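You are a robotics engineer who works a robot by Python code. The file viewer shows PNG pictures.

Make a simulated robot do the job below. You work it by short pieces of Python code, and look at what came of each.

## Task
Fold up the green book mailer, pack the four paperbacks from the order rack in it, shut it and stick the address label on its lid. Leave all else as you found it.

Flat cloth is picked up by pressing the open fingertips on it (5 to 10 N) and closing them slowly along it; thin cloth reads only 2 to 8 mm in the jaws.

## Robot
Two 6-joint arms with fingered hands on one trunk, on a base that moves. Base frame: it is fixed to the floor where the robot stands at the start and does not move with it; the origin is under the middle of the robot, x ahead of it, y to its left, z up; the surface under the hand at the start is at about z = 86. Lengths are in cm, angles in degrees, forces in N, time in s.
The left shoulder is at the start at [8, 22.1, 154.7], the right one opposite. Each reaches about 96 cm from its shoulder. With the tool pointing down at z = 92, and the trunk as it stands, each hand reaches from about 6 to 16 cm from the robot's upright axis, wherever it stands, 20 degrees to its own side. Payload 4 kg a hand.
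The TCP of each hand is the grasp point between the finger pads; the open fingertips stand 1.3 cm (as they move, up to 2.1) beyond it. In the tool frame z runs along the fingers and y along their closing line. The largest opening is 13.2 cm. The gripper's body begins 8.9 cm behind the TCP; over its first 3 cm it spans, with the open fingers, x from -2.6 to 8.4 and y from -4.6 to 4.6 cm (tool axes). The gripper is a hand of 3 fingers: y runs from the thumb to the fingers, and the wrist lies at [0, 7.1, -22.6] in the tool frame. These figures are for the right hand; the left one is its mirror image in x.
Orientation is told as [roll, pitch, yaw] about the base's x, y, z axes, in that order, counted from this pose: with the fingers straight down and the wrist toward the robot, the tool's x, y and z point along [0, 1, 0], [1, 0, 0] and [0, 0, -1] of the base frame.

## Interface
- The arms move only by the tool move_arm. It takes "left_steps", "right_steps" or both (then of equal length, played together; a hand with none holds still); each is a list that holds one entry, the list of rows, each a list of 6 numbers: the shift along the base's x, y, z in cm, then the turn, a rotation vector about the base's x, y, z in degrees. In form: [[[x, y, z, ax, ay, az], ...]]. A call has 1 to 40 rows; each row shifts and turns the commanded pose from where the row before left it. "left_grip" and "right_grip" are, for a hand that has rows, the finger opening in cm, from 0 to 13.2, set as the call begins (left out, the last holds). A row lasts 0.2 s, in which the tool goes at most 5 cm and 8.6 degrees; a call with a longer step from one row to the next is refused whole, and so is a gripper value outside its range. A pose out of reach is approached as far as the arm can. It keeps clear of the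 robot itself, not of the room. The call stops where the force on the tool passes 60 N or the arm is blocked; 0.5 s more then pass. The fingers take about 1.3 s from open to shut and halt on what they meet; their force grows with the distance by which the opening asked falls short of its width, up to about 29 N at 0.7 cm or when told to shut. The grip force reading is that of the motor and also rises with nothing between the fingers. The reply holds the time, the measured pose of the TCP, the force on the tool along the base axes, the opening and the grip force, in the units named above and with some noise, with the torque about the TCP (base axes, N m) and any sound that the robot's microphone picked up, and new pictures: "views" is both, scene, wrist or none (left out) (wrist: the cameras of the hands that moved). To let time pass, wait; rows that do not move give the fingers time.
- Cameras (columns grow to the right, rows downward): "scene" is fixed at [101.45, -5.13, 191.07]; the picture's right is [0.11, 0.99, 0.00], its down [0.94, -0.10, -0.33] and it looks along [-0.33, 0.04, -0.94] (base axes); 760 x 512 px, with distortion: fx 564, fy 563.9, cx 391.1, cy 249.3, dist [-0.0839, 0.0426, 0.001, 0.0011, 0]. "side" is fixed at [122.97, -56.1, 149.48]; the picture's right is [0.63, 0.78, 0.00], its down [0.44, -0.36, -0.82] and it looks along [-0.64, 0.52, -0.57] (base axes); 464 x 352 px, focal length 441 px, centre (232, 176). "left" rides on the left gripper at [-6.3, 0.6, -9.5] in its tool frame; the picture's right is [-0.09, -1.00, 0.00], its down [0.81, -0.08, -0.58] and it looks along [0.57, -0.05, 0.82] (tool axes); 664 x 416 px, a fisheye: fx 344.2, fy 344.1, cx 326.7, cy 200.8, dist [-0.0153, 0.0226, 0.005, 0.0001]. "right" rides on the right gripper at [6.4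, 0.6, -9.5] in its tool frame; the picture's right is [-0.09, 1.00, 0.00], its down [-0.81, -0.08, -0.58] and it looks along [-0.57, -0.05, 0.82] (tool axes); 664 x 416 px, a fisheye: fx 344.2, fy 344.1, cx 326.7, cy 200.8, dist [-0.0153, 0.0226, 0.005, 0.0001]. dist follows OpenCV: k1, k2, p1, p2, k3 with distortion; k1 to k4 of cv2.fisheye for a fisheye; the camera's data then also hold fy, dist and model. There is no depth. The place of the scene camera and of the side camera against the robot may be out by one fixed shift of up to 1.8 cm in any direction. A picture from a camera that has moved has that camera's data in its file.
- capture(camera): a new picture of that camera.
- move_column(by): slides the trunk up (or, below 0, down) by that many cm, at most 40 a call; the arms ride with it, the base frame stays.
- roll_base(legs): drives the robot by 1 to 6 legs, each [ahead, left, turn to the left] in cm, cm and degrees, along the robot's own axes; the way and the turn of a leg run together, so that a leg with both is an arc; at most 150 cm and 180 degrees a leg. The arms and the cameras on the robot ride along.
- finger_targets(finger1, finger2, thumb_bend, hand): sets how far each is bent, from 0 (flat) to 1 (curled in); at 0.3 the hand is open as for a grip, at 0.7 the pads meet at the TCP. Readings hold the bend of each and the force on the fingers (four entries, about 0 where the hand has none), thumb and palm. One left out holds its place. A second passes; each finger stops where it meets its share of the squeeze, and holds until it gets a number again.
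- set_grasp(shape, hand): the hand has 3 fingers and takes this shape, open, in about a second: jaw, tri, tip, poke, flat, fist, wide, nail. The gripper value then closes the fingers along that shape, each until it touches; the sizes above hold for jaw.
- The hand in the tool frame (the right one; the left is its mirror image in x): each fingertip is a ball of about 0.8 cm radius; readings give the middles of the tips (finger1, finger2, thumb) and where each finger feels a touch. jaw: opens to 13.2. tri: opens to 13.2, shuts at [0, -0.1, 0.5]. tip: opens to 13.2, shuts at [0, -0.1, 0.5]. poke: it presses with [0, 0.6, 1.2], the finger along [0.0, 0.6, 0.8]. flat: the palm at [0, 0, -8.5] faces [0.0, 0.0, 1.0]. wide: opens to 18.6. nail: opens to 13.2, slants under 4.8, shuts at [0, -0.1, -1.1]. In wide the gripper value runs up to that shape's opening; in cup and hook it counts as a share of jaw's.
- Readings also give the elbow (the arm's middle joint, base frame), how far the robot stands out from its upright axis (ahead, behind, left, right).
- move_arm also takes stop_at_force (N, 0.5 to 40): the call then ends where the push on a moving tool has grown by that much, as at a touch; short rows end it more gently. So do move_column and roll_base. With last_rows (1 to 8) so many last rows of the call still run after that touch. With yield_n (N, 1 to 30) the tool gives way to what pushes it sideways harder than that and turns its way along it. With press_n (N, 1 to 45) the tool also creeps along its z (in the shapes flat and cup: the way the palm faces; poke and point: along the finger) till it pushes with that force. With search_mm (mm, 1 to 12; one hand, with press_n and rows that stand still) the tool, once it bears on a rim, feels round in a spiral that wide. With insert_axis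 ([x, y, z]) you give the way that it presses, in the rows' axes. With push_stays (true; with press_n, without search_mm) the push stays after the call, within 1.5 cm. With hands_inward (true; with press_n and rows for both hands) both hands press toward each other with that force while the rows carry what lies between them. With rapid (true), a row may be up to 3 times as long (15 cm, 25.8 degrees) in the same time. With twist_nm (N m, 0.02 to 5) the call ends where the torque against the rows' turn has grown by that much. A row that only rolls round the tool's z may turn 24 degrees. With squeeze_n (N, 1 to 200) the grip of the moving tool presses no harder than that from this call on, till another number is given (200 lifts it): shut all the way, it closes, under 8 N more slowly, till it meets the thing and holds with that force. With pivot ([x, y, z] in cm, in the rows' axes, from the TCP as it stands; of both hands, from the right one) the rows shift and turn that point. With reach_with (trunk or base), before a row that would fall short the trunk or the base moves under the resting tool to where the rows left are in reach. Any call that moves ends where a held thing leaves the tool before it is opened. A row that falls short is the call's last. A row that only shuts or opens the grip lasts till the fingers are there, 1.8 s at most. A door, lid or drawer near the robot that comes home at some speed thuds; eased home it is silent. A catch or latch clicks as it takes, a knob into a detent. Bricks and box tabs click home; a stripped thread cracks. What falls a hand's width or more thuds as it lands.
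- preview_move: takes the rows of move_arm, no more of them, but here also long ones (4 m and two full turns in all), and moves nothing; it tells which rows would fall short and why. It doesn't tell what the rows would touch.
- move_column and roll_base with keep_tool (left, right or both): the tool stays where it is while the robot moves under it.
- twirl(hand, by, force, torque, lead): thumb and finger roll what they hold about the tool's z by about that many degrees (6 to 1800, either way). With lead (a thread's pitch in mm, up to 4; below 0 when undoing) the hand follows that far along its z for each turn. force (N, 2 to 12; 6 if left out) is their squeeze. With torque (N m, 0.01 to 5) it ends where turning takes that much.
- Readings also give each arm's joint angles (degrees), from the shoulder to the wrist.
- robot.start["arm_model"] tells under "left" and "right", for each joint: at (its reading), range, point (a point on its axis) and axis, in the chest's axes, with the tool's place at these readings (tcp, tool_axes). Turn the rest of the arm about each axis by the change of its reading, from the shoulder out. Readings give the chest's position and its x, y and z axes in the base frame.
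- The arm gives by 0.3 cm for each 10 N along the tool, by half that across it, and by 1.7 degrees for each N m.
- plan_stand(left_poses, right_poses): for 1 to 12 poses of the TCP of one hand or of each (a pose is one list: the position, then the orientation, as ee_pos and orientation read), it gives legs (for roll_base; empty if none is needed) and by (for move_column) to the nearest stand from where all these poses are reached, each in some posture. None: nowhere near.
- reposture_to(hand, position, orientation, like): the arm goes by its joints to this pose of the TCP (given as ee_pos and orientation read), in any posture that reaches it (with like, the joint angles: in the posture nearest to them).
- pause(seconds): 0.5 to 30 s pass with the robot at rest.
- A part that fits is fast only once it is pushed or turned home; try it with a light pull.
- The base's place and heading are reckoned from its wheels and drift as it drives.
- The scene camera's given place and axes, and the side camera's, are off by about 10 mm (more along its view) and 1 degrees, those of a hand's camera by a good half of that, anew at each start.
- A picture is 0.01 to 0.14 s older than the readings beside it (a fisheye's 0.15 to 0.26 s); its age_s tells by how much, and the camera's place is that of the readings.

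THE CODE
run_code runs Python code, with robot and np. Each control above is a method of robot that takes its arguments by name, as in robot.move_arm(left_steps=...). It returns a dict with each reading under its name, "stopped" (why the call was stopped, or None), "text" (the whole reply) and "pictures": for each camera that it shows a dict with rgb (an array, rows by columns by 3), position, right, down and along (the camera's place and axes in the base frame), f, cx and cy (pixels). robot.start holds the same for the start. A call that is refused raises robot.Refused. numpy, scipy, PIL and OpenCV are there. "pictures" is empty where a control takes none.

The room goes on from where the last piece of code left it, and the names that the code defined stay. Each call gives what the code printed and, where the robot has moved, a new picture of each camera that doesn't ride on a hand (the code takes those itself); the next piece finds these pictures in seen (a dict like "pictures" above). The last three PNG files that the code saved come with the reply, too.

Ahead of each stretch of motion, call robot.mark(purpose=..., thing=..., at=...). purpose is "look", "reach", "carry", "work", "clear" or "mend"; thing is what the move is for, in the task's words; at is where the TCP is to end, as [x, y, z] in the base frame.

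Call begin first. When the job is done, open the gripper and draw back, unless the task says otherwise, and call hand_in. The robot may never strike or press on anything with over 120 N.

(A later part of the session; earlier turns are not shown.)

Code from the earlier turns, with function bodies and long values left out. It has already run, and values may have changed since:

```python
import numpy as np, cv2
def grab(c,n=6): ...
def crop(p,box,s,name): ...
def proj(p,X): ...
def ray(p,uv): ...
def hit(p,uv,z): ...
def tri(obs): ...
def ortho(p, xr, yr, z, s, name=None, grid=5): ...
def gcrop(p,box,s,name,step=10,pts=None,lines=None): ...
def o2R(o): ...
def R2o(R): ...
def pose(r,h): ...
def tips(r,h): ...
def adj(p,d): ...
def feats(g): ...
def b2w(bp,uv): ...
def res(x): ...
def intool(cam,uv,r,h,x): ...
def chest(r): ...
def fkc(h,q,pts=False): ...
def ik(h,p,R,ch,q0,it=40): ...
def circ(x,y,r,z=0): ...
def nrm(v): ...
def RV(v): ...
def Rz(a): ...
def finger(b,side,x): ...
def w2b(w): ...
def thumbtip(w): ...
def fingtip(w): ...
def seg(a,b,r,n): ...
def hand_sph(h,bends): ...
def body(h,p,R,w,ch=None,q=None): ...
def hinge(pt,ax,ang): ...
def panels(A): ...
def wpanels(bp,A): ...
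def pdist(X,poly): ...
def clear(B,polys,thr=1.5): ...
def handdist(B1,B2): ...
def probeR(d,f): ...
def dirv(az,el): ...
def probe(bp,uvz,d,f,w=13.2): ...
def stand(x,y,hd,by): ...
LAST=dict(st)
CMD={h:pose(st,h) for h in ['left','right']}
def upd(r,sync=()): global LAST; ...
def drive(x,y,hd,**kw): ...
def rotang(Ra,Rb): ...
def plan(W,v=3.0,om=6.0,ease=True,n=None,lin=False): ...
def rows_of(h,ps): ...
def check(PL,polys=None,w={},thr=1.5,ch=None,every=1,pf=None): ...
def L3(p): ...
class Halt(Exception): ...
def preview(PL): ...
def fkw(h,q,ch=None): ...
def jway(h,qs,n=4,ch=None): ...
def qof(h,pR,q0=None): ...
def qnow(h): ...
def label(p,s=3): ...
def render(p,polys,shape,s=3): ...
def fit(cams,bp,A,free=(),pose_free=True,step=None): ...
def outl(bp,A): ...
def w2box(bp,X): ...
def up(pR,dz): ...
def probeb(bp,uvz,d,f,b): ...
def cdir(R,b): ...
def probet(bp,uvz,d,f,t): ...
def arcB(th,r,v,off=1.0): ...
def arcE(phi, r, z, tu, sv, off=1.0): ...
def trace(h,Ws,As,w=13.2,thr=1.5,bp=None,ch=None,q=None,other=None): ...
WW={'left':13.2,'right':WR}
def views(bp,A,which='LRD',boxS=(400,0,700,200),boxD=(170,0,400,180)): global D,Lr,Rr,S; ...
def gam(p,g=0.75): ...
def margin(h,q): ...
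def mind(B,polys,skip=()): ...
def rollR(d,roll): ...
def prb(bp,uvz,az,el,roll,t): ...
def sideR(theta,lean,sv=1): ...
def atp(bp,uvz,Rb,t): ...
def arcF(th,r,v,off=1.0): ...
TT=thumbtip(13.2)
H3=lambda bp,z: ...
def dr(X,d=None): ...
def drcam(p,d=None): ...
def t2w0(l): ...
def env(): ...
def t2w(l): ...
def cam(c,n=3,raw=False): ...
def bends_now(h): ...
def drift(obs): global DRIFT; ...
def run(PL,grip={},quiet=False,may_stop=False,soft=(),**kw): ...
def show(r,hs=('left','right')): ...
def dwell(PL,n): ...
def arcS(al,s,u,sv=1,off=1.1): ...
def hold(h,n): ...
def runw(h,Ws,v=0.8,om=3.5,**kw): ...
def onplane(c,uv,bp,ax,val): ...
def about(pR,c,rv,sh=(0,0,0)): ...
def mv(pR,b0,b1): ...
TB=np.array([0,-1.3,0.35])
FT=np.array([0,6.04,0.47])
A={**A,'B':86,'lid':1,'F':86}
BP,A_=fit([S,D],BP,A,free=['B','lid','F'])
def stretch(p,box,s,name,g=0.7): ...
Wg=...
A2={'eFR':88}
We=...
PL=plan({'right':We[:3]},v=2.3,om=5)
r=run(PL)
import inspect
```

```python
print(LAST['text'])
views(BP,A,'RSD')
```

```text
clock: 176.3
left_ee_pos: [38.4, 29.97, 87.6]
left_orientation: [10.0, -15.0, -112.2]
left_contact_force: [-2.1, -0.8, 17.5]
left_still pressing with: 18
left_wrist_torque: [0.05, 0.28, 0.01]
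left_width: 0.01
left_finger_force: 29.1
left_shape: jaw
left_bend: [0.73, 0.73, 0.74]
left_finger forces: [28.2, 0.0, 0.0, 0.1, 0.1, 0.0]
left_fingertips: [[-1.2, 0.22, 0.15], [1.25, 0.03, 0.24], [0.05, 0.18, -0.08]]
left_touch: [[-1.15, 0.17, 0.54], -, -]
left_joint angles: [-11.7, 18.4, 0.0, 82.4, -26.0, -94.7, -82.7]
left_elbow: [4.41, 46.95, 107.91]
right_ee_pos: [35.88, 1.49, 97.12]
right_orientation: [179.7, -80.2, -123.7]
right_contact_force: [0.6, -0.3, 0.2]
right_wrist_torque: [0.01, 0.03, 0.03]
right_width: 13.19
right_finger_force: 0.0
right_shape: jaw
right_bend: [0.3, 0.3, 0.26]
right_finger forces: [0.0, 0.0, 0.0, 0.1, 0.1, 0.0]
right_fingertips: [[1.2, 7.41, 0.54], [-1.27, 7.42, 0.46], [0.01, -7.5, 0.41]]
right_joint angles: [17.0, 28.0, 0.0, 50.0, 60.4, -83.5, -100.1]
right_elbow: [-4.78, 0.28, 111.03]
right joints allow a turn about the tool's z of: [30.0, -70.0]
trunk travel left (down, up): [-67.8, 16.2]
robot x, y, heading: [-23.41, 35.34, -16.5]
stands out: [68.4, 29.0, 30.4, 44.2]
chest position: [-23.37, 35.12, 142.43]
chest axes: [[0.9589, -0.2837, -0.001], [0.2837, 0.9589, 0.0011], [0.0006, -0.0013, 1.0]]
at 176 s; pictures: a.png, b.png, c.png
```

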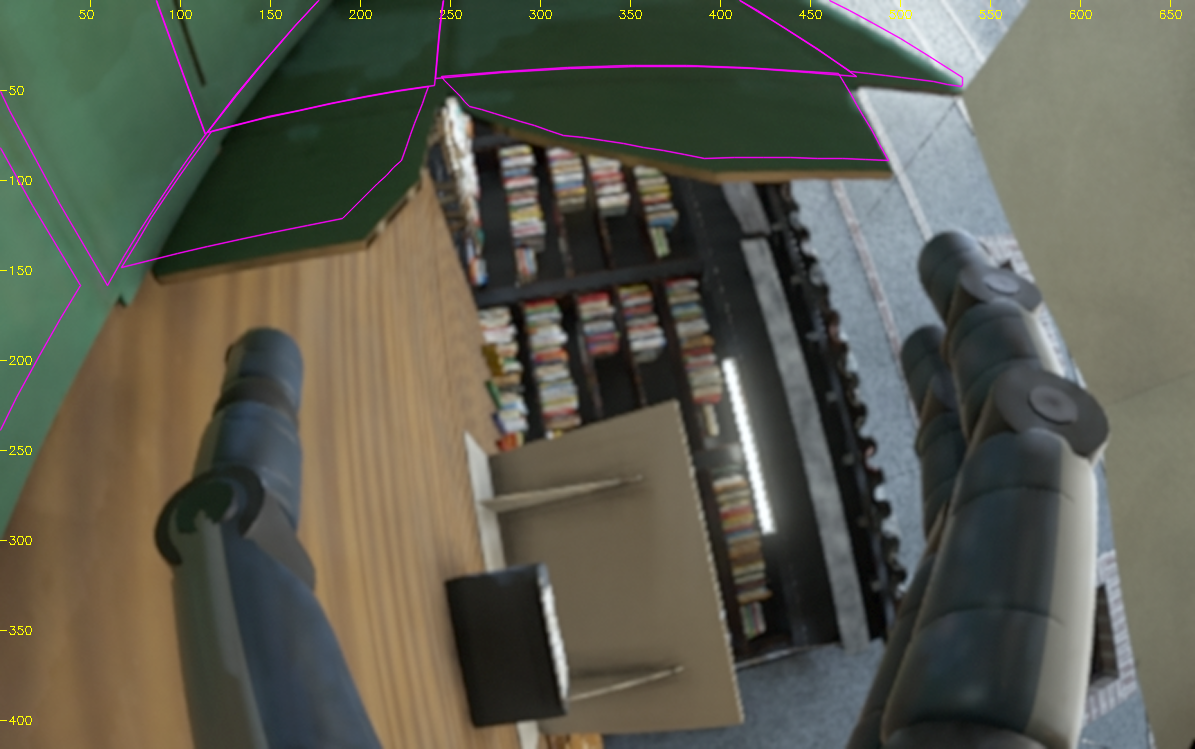

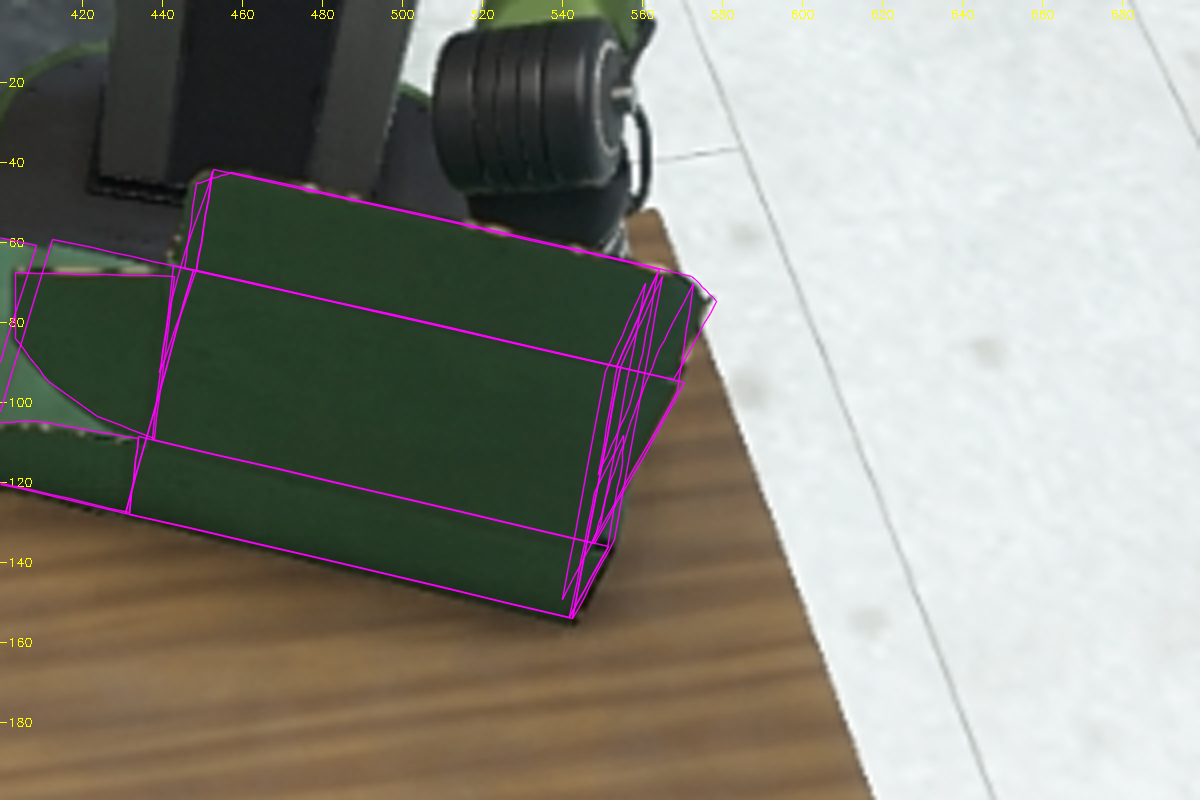

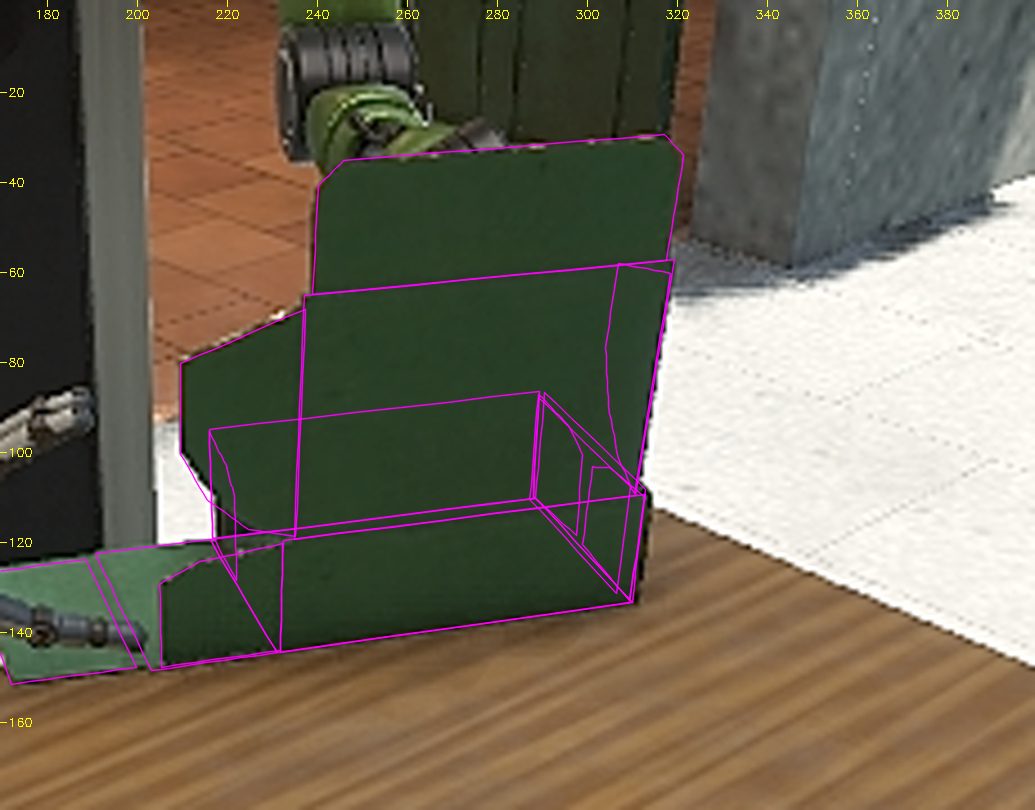

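```python
trace('right',We[2:],[{},{},{'eBR':30},{'eBR':60},{'eBR':90},{'eBR':117}],thr=2.0)
print(WW)
for i,w in enumerate(We[2:]):
    print(np.round(w2box(BP,w[0]+w[1]@np.array([1.2,7.4,0.5])),2),np.round(w2box(BP,w[0]+w[1]@np.array([-1.2,7.4,0.5])),2), np.round(Rz(-BP[2])@w[1][:,2],2))
print(np.round(w2box(BP,tips(LAST,'right')),2))
```

```text
0 [  17.   29.    0.   49.   60.  -83. -100.] 0.0 [] f1d-wrist:22.7
1 [  13.   29.    0.   47.   61.  -81. -100.] 0.0 ['eBR:thm:0.5', 'dR:f1d:1.0'] thd-f2p:18.8
2 [  14.   24.    0.   51.   65.  -84. -103.] 0.0 ['eBR:thd:-0.1', 'SR:thm:1.9'] thd-f2p:17.2
3 [  12.   16.    0.   61.   69.  -80. -100.] 0.01 ['table:thp:2.0', 'eBR:thd:0.1', 'SR:thm:1.8', 'IR:thp:1.8'] thd-f2p:15.2
4 [  8.   8.   0.  73.  67. -72. -91.] 0.02 ['eBR:thd:0.2', 'SR:thm:1.9'] thd-f2p:12.5
5 [  3.   6.   0.  77.  65. -65. -86.] 0.0 ['base:thm:1.9', 'eFR:thm:1.4', 'eBR:thd:0.3', 'SR:thm:1.9'] thd-f2p:9.9
{'left': 0.0, 'right': 13.2}
[[  8.52 -24.45  18.38]] [[ 10.86 -24.95  18.38]] [0.2  0.96 0.17]
[[  8.59 -20.11  18.08]] [[ 10.96 -20.53  18.08]] [0.17 0.97 0.17]
[[  4.46 -20.97  17.41]] [[  6.84 -21.31  17.41]] [0.13 0.96 0.25]
[[  1.65 -19.89  17.19]] [[  3.99 -20.39  17.19]] [0.2  0.93 0.3 ]
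[[  0.13 -16.51  17.34]] [[  2.41 -17.25  17.34]] [0.3  0.92 0.27]
[[  0.15 -13.45  17.41]] [[  2.37 -14.35  17.41]] [0.36 0.9  0.25]
[[  8.68 -24.28  18.24]
 [ 11.08 -24.86  18.24]
 [ 10.32 -22.16   3.53]]
at 176 s; pictures: none, as the robot has not moved
```

```python
robot.mark(purpose='work',thing='back right ear of the mailer',at=L3(We[-1][0]))
r=run(dwell(plan({'right':We[3:]},v=1.3,om=5),2))
views(BP,{**A,'eBR':117},'RL')
```

```text
t 180.2 stopped: None base [-23.41, 35.34, -16.5] chestz 142.47
  right [32.62, 14.98, 96.37] [-179.4, -75.4, -134.8] F [-0.4, -0.9, -0.3] w 13.19 gf 0.0 [0.0, 0.1, 0.1, 0.1, 0.8, 0.1] q [  3.   5.   0.  77.  65. -65. -86.]
at 180 s; pictures: scene, side, a.png, b.png
```

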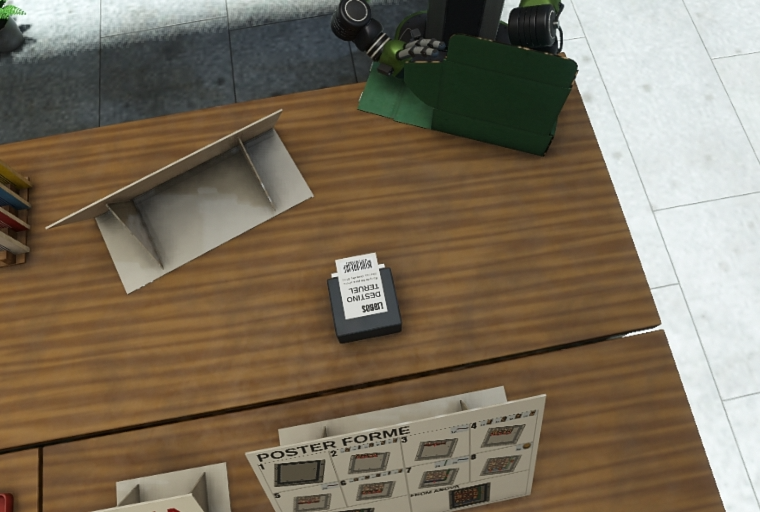

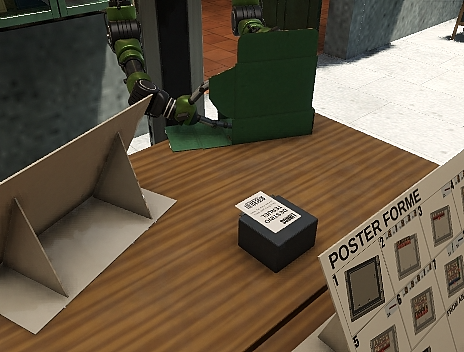

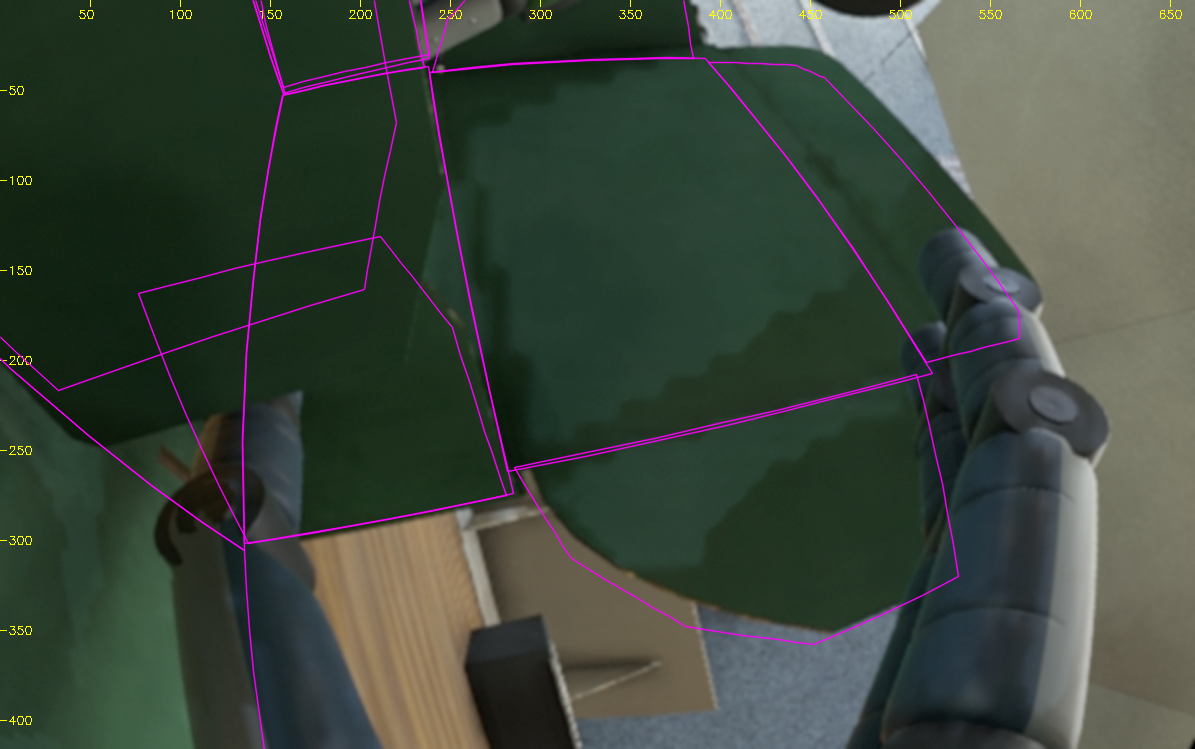

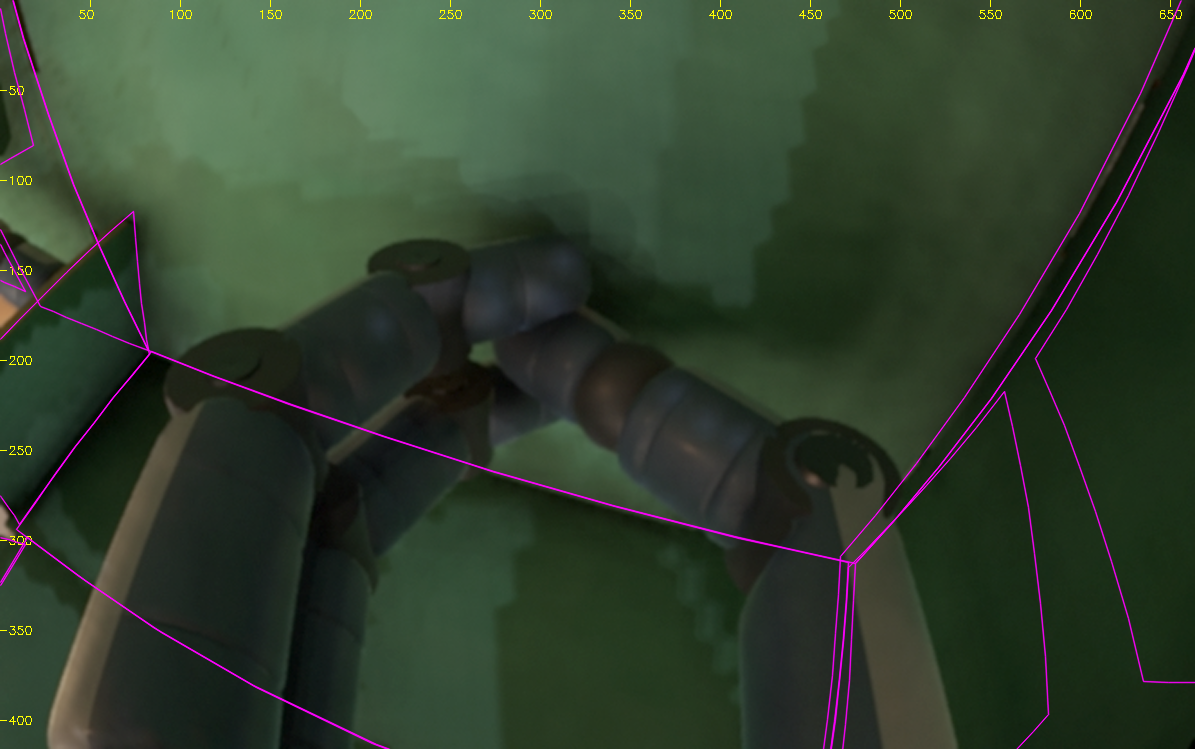

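```python
A['eBR']=88
R1=sideR(-5,15,-1)
Wr=[atp(BP,(2.0,-15,3.4),Rz(-BP[2])@We[-1][1],TT),atp(BP,(-2.0,-25,3.4),sideR(-8,17,-1),TT)]
trace('right',Wr,[{},{}],thr=2.0)
Wa=[atp(BP,(-5.5,-31.5,6),sideR(-3,15,-1),FT),atp(BP,(-5.5,-32,-2.2),sideR(0,15,-1),FT),atp(BP,(-5,-25.5,-2.2),sideR(0,15,-1),FT)]
BS=[0.38,0.38,0.68]
trace('right',Wa,[{}]*3,w=[BS]*3,thr=2.0)
Wb=[atp(BP,arcS(a,12.3,u,-1),sideR(0,l,-1),FT) for a,l,u in [(20,15,-5),(45,13,-3.5),(70,10,-1.5)]]+[atp(BP,(-1,-13.7,5.0),sideR(3,8,-1),TB)]
trace('right',Wb,[{'SR':a} for a in (20,45,70,88)],w=[BS]*4,thr=1.5)
Wc=[atp(BP,(-1,-v,z),sideR(t,l,-1),TB) for t,v,z,l in [(12,13.7,5.3,7),(25,13.6,5.3,7),(44,13.6,5.3,8),(60,13.6,4.6,11),(74,13.5,3.3,14)]]
trace('right',Wc,[{'SR':90,'IR':i} for i in (15,38,66,100,126)],w=[BS]*5,thr=1.0)
print(w2box(BP,t2w([(0,-30,0),(0,-40,0),(0,-50,0),(0,-60,0)])))
```

```text
0 [ 10.   4.   0.  79.  65. -71. -88.] 0.0 ['eBR:thd:1.9'] thd-f1p:14.3
1 [ 23.   5.   0.  84.  58. -91. -89.] 0.0 [] f1d-wrist:22.5
0 [  31.    8.    0.   65.   51.  -88. -109.] 0.01 ['IR:thd:1.4'] f1d-f1p:30.3
1 [  32.   17.    0.   38.   51.  -76. -124.] 0.0 [] f1d-f1p:31.7
2 [  23.   13.    0.   45.   54.  -71. -117.] 0.0 ['apronF:f2d:1.3', 'IR:f1m:1.2'] f1d-f1p:25.5
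0 [  21.    5.    0.   65.   51.  -78. -105.] 0.0 ['IR:f1d:0.0'] f1d-f1p:23.2
1 [ 17.   5.   0.  74.  51. -82. -97.] 0.01 ['table:thd:-0.1', 'apronF:thd:-0.1', 'IR:f1d:-0.2'] f1d-f1p:20.5
2 [ 11.   8.   0.  76.  50. -82. -92.] 0.0 ['table:thp:0.4', 'apronF:thp:0.5', 'IR:f1d:-0.3'] f1d-wrist:16.2
3 [  5.   9.   0.  78.  47. -82. -86.] 0.0 ['eFR:thd:0.1', 'eBR:thd:1.2', 'SR:thd:0.2', 'IR:f1d:-0.6'] f1d-wrist:12.1
0 [  3.   9.   0.  84.  37. -86. -81.] 0.0 ['eFR:thd:0.1', 'SR:thd:0.3', 'IR:f1d:-0.6'] f1d-wrist:11.3
1 [ -2.  10.   0.  91.  24. -91. -74.] 0.02 ['eFR:thd:0.0', 'SR:thd:0.2', 'IR:f1d:-0.7'] f1d-f1p:10.4
2 [ -10.   12.    0.   95.    4. -100.  -68.] 0.0 ['eFR:thd:0.0', 'SR:thd:0.2', 'IR:f1d:-0.8'] f1d-f1p:8.1
3 [ -18.   14.    0.   94.  -13. -105.  -64.] 0.0 ['eFR:thd:0.1', 'SR:thd:0.3', 'IR:f2d:-0.7'] f1d-f1p:6.2
4 [ -25.   16.    0.   89.  -28. -107.  -60.] 0.02 ['eFR:thd:0.0', 'SR:thd:0.2', 'IR:f1d:-0.7'] wrist-wrist:2.5
[[ -6.77 -14.19  -0.22]
 [ -2.46 -23.21  -0.22]
 [  1.85 -32.24  -0.22]
 [  6.17 -41.26  -0.22]]
at 180 s; pictures: none, as the robot has not moved
```

```python
Wr=Wr+[atp(BP,(-5.0,-32,2.6),sideR(-4,15,-1),TT)]
PL=plan({'right':Wr},v=[1.6,2.6,2.4],om=5)
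check(PL,wpanels(BP,A),w={'left':0.0,'right':13.2},thr=0.3)
robot.mark(purpose='clear',thing='back right ear of the mailer',at=L3(Wr[-1][0]))
r=run(PL)
views(BP,A,'RSD',boxS=(330,0,630,200),boxD=(140,0,370,180))
```

```text
0  right ['eBR:thd:-0.7']
1  right ['eBR:thd:-0.8']
2  right ['eBR:thd:0.3']
rows 12 min joint margin 14 end q {'right': array([  33.,    5.,    0.,   85.,   53., -101.,  -96.])}
  off right [ 0.24  0.08 -0.07] 0.3
t 183.2 stopped: None base [-23.4, 35.34, -16.5] chestz 142.47
  right [18.67, -1.2, 96.23] [163.2, -85.9, -110.6] F [-0.2, -0.5, 0.3] w 13.18 gf 0.1 [0.1, 0.0, 0.0, 0.1, 0.1, 0.0] q [  33.    5.    0.   85.   53. -100.  -96.]
at 183 s; pictures: scene, side, a.png, b.png, c.png
```

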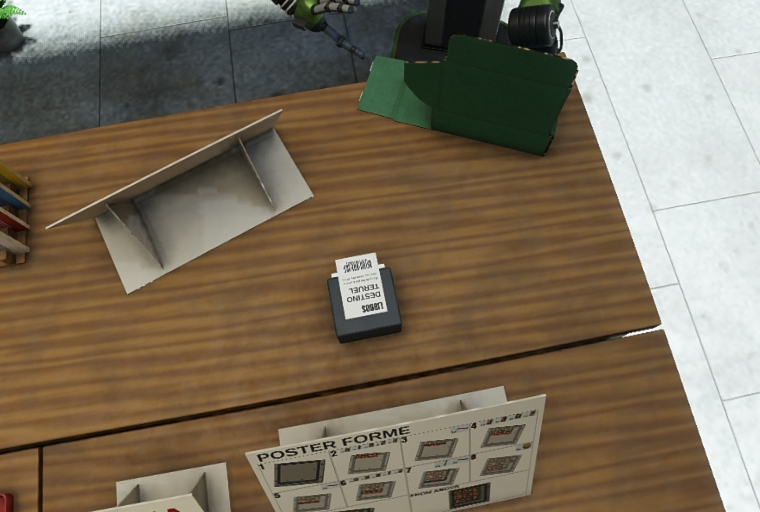

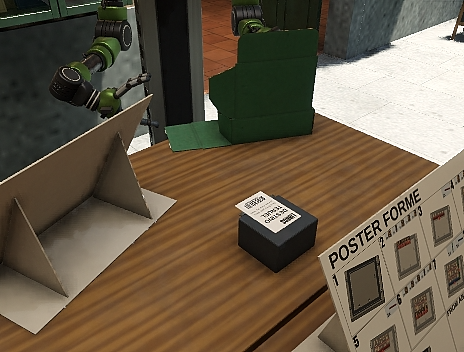

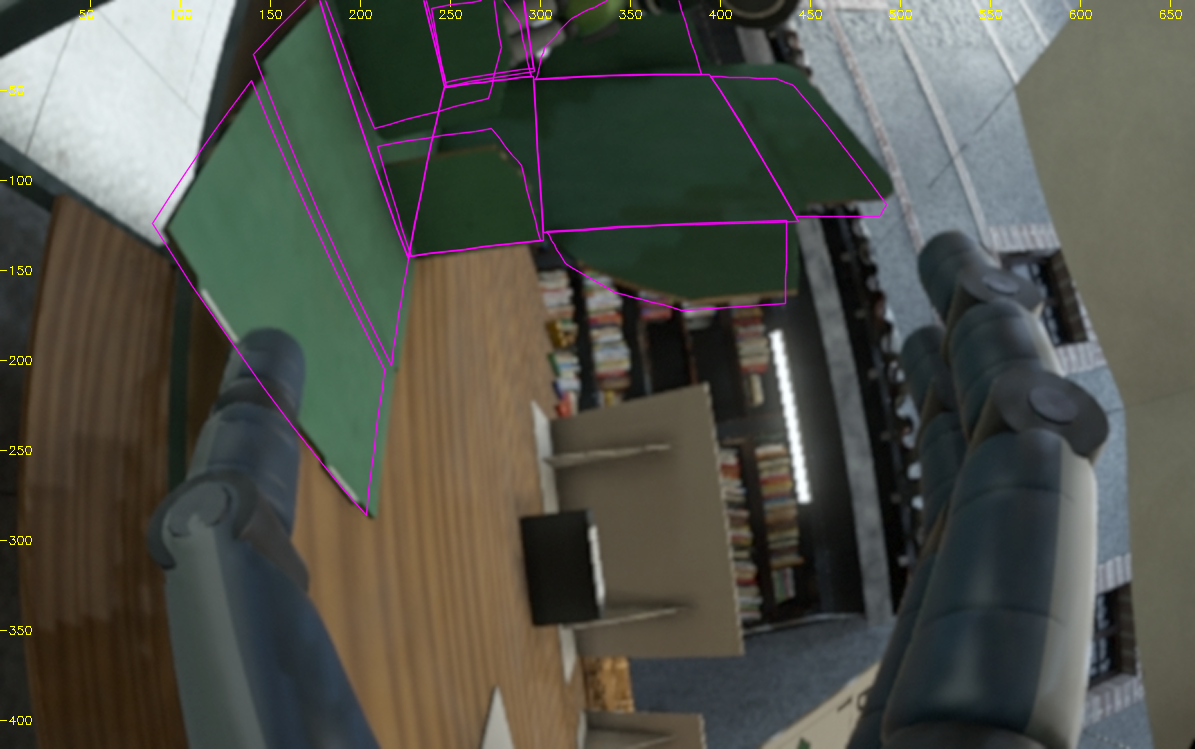

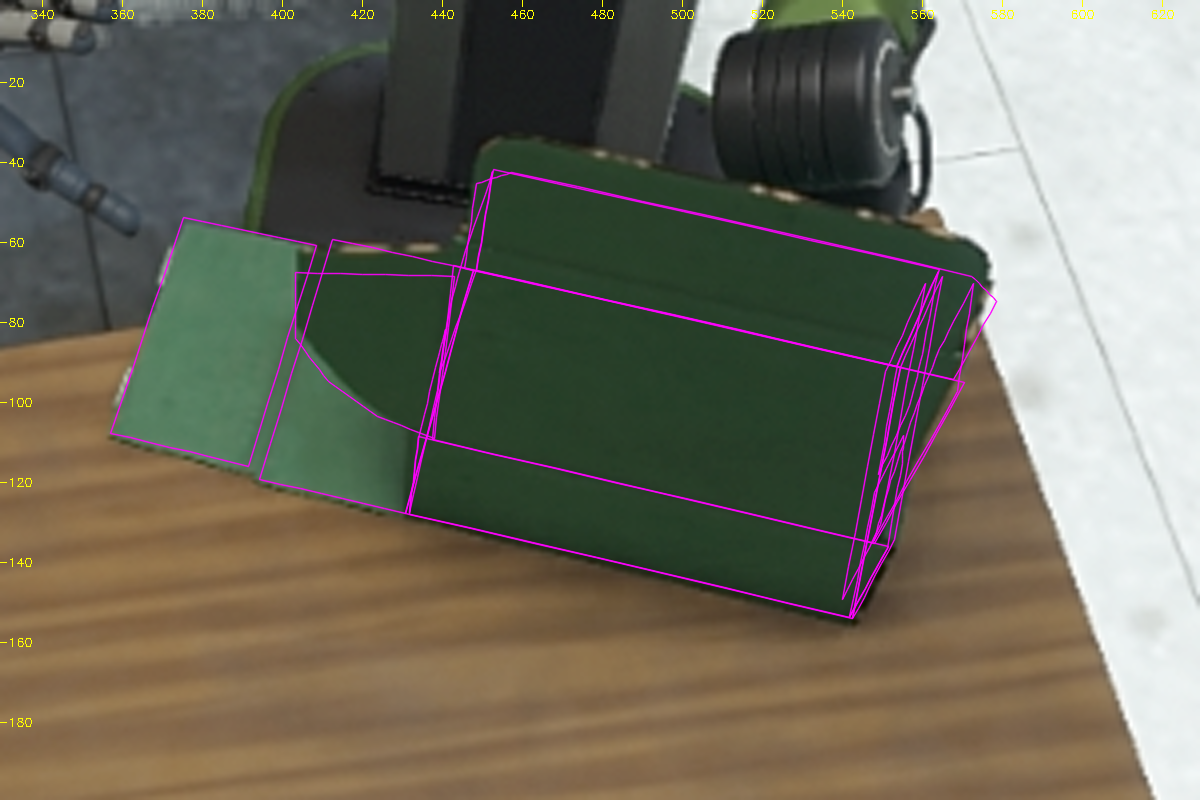

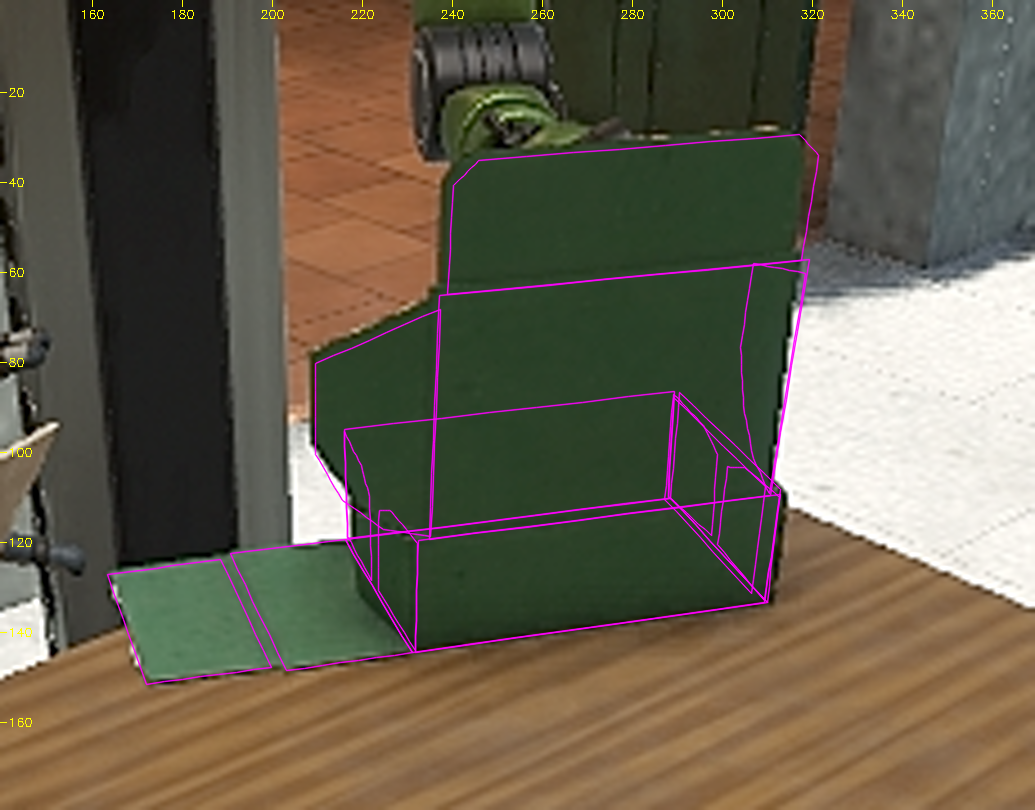

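```python
S=cam('scene',6); D=cam('side',8); Rr=cam('right',6)
b,A_=fit([S,D],BP,A,free=['B','lid','eBR'])
gcrop(gam(D,0.5),(195,95,255,155),16,'a.png',10)
gcrop(gam(Rr,0.5),(150,0,330,160),6,'b.png',10)
gcrop(gam(D,0.5),(195,95,255,155),16,'c.png',10,lines=outl(b,A_))
```

```text
fit [ 35.74  27.21 -22.36  86.27] {'B': 88, 'lid': 1, 'dL': 88, 'eBL': 90, 'F': 86, 'eFL': 90, 'SL': 90, 'IL': 180, 'eFR': 87, 'eBR': 89}
at 183 s; pictures: a.png, b.png, c.png
```

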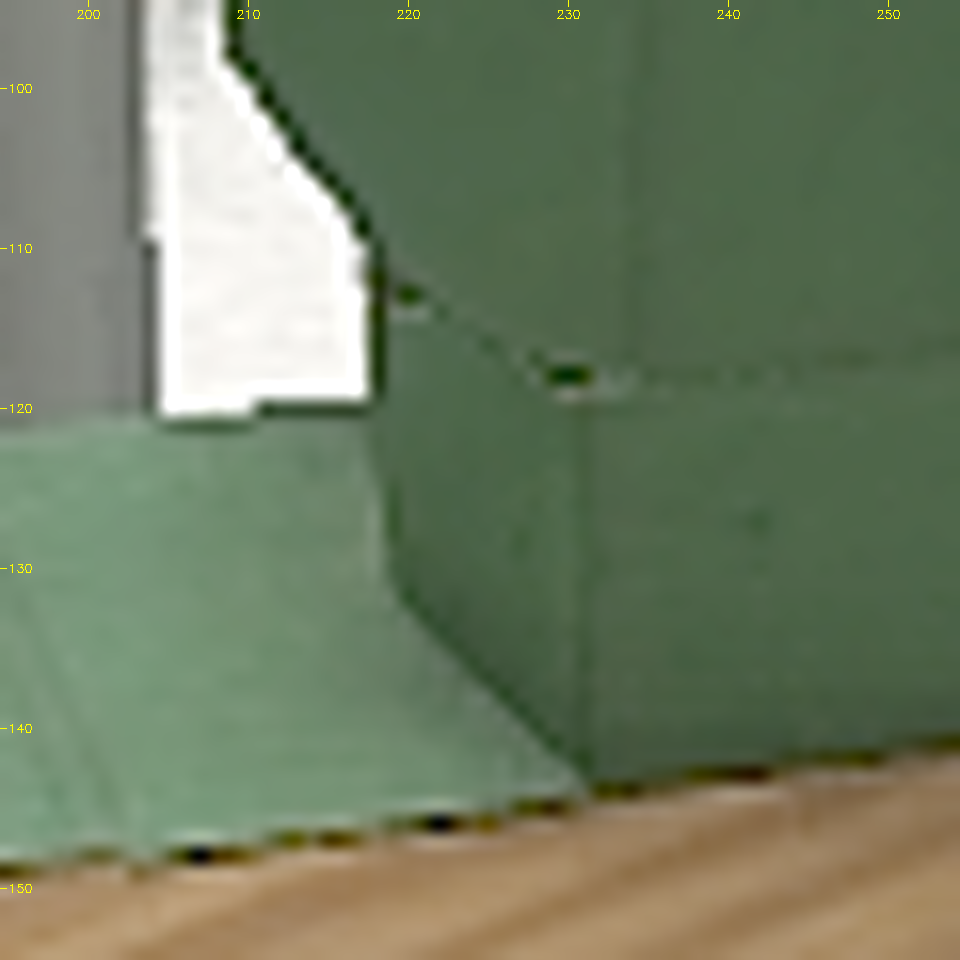

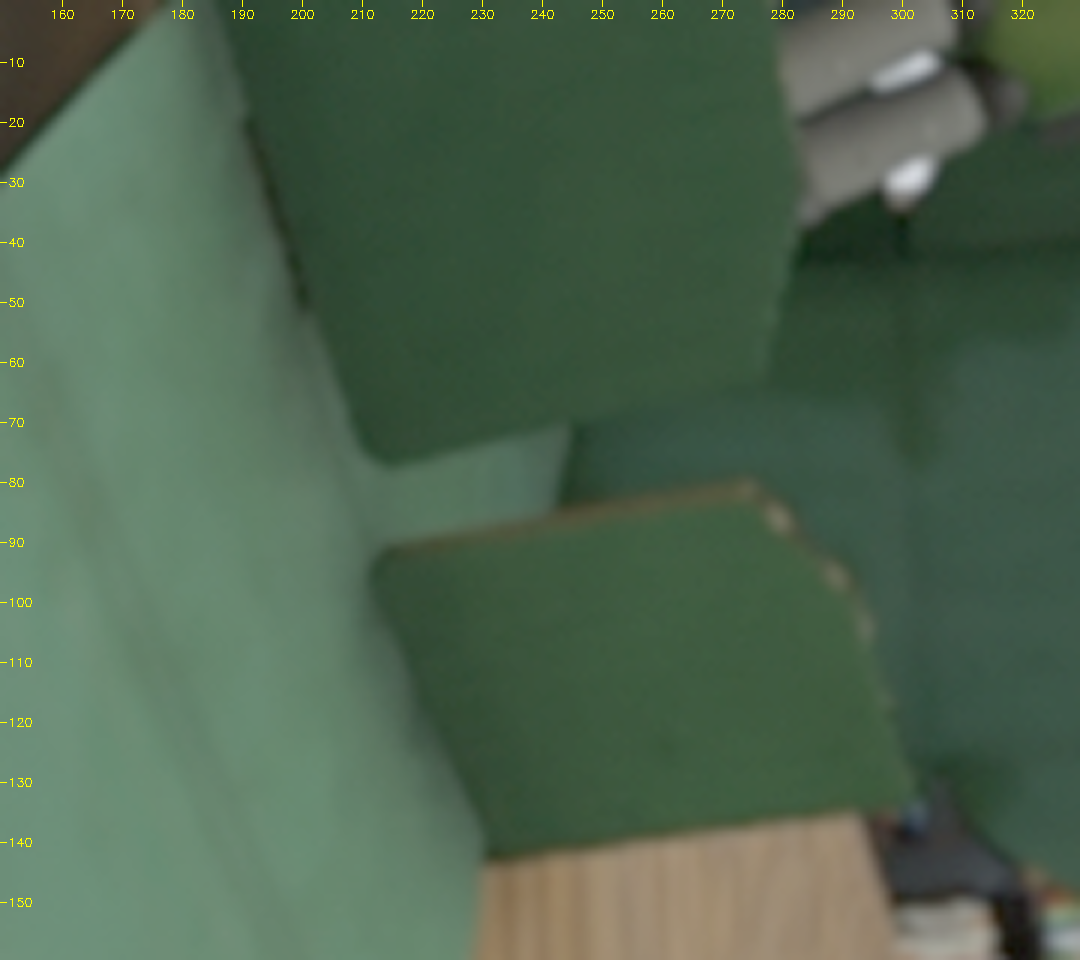

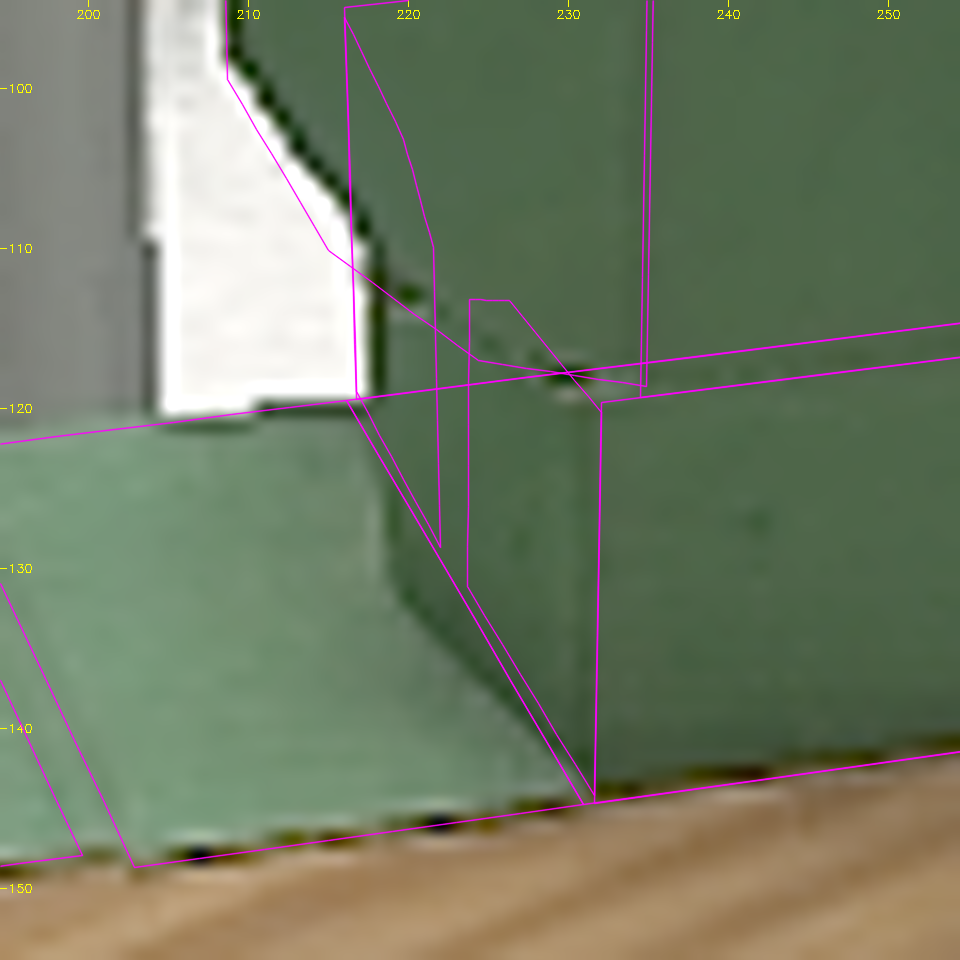

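```python
BP=(BP+b)/2; A.update(B=89,lid=0,eBR=80)
Wa=[atp(BP,(-5.7,-32.5,5),sideR(-2,15,-1),FT),atp(BP,(-5.9,-31.3,-2.2),sideR(0,15,-1),FT),atp(BP,(-5.3,-25.5,-2.2),sideR(0,15,-1),FT)]
Wb=[atp(BP,arcS(a,12.3,u,-1),sideR(t,l,-1),FT) for a,l,u,t in [(20,15,-5.3,0),(45,14,-5.0,3),(70,11,-2.5,6)]]+[atp(BP,(-1,-13.9,5.1),sideR(7,8,-1),TB)]
trace('right',Wb,[{'SR':a} for a in (20,45,70,88)],w=[BS]*4,thr=1.5)
PL=plan({'right':Wa},v=[2.8,2.2,1.8]); check(PL,wpanels(BP,A),w={'right':BS,'left':0.0},thr=0.8); print(preview(PL))
sv_=CMD['right']; CMD['right']=Wa[-1]; PL2=plan({'right':Wb},v=[1.2,1.4,1.3,1.0]); 
q=qof('right',Wa[-1])
for i,w in enumerate(PL2['right']):
    c=clear(body('right',*w,BS),env(),1.2)
    if c: print(i,c)
CMD['right']=sv_
```

```text
0 [  21.    5.    0.   65.   51.  -78. -105.] 0.0 ['IR:f1d:0.0'] f1d-f1p:23.3
1 [ 17.   2.   0.  80.  47. -82. -95.] 0.02 ['table:thd:1.1', 'apronF:thd:1.1', 'IR:f1d:-0.2'] f1d-f1p:20.8
2 [ 11.   5.   0.  83.  44. -84. -87.] 0.01 ['table:thp:0.9', 'apronF:thp:0.9', 'IR:f1d:-0.3'] f1d-wrist:16.2
3 [  5.   9.   0.  81.  43. -83. -84.] 0.0 ['eFR:thd:0.3', 'eBR:thd:0.9', 'SR:thd:0.3', 'IR:f1d:-0.8'] f1d-wrist:11.9
Traceback (most recent call last):
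  File "code94", line 5, in <module>
    PL=plan({'right':Wa},v=[2.8,2.2,1.8]); check(PL,wpanels(BP,A),w={'right':BS,'left':0.0},thr=0.8); print(preview(PL))
                                           ~~~~~^^^^^^^^^^^^^^^^^^^^^^^^^^^^^^^^^^^^^^^^^^^^^^^^^^^^
  File "code11", line 46, in check
    q[h],e=ik(h,p,R,ch,q[h]); ww=w.get(h,LAST[h+'_width']); ww=ww[i] if isinstance(ww,list) else ww
                                                               ~~^^^
IndexError: list index out of range
at 183 s; pictures: none, as the robot has not moved
```

```python
BS=np.array(BS)
PL=plan({'right':Wa},v=[2.8,2.2,1.8]); check(PL,wpanels(BP,A),w={'right':BS,'left':0.0},thr=0.8); print(preview(PL))
sv_=CMD['right']; CMD['right']=Wa[-1]; PL2=plan({'right':Wb},v=[1.2,1.4,1.3,1.0]); CMD['right']=sv_
for i,w in enumerate(PL2['right']):
    c=clear(body('right',*w,BS),env(),1.2)
    if c: print(i,c)
print(preview({'right':PL['right']+PL2['right']}))
```

```text
rows 13 min joint margin 15 end q {'right': array([  23.,   12.,    0.,   46.,   54.,  -71., -117.])}
every row is in reach
right fingertips at the last pose, as now bent (base frame): [[20.4, 6.5, 85.4], [22.3, 5.0, 85.4], [21.3, 5.6, 70.5]]
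8 ['table:thd:1.2', 'apronF:thd:1.2']
9 ['table:thd:1.2', 'apronF:thd:1.2']
10 ['table:thm:0.9', 'apronF:thm:0.9']
11 ['table:thm:0.9', 'apronF:thm:0.9']
12 ['table:thp:1.0', 'apronF:thp:1.0']
13 ['table:thp:0.9', 'apronF:thp:0.9']
every row is in reach
right fingertips at the last pose, as now bent (base frame): [[29.1, 16.5, 99.9], [31.2, 15.3, 100.0], [29.4, 14.1, 85.2]]
at 183 s; pictures: scene, side
```

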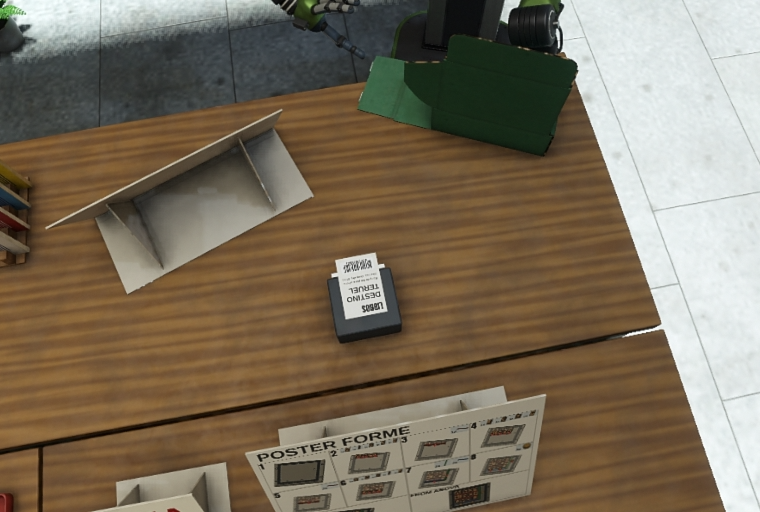

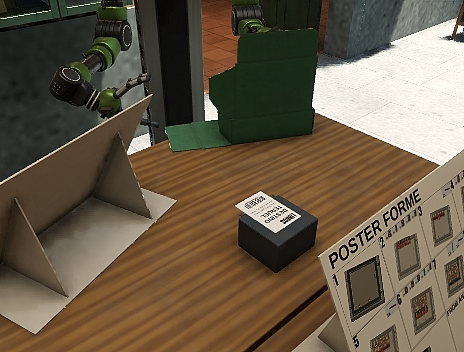

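```python
robot.mark(purpose='reach',thing='right side panel of the mailer',at=L3(Wa[-1][0]))
r=upd(robot.finger_targets(finger1=0.38,finger2=0.38,thumb_bend=0.68,hand='right')); print(r['right_fingertips'],r['right_bend'],r.get('left_still pressing with'))
ft=np.array(r['right_fingertips']); assert 6.5<ft[:2,1].mean()-ft[2,1]<8.2
r=run(PL); print(w2box(BP,tips(r,'right')))
assert np.linalg.norm(r['right_contact_force'])<3
PL2=plan({'right':Wb},v=[1.1,1.3,1.3,1.0])
robot.mark(purpose='work',thing='right side panel of the mailer',at=L3(Wb[-1][0]))
r=run(PL2,may_stop=True); print(w2box(BP,tips(r,'right')),r['left_contact_force'],r.get('left_still pressing with'))
A.update(SR=90,IR=12,eBR=90,eFR=90)
views(BP,A,'RSD',boxS=(360,0,630,200),boxD=(140,0,370,180))
```

```text
[[1.17, 6.08, 0.55], [-1.22, 6.14, 0.49], [0.0, -1.32, 0.38]] [0.38, 0.37, 0.68] 18
  off right [ 0.2   0.11 -0.2 ] 0.1
t 187.9 stopped: None base [-23.4, 35.34, -16.5] chestz 142.47
  right [21.03, 5.41, 77.83] [21.7, -90.0, 31.1] F [-0.4, 0.2, 0.2] w 5.91 gf 0.0 [0.0, 0.0, 0.0, 0.0, 0.1, 0.1] q [  23.   12.    0.   46.   54.  -71. -117.]
  > heard: click, click
[[ -6.26 -24.94  -2.36]
 [ -3.99 -25.62  -2.31]
 [ -5.22 -25.32  -9.66]]
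  off right [ 0.31 -0.01  0.07] 0.3
t 192.8 stopped: None base [-23.41, 35.34, -16.5] chestz 142.47
  right [29.68, 14.61, 92.77] [-9.1, -83.1, 68.6] F [0.1, -2.3, 0.3] w 6.27 gf 1.1 [1.3, 0.0, 0.0, 0.0, 1.0, 0.0] q [  4.   8.   0.  82.  42. -83. -84.]
[[ -1.84 -12.51  12.83]
 [  0.49 -12.94  12.55]
 [ -0.75 -13.68   5.23]] [-1.9, -0.6, 18.1] 18
at 193 s; pictures: scene, side, a.png, b.png, c.png
```

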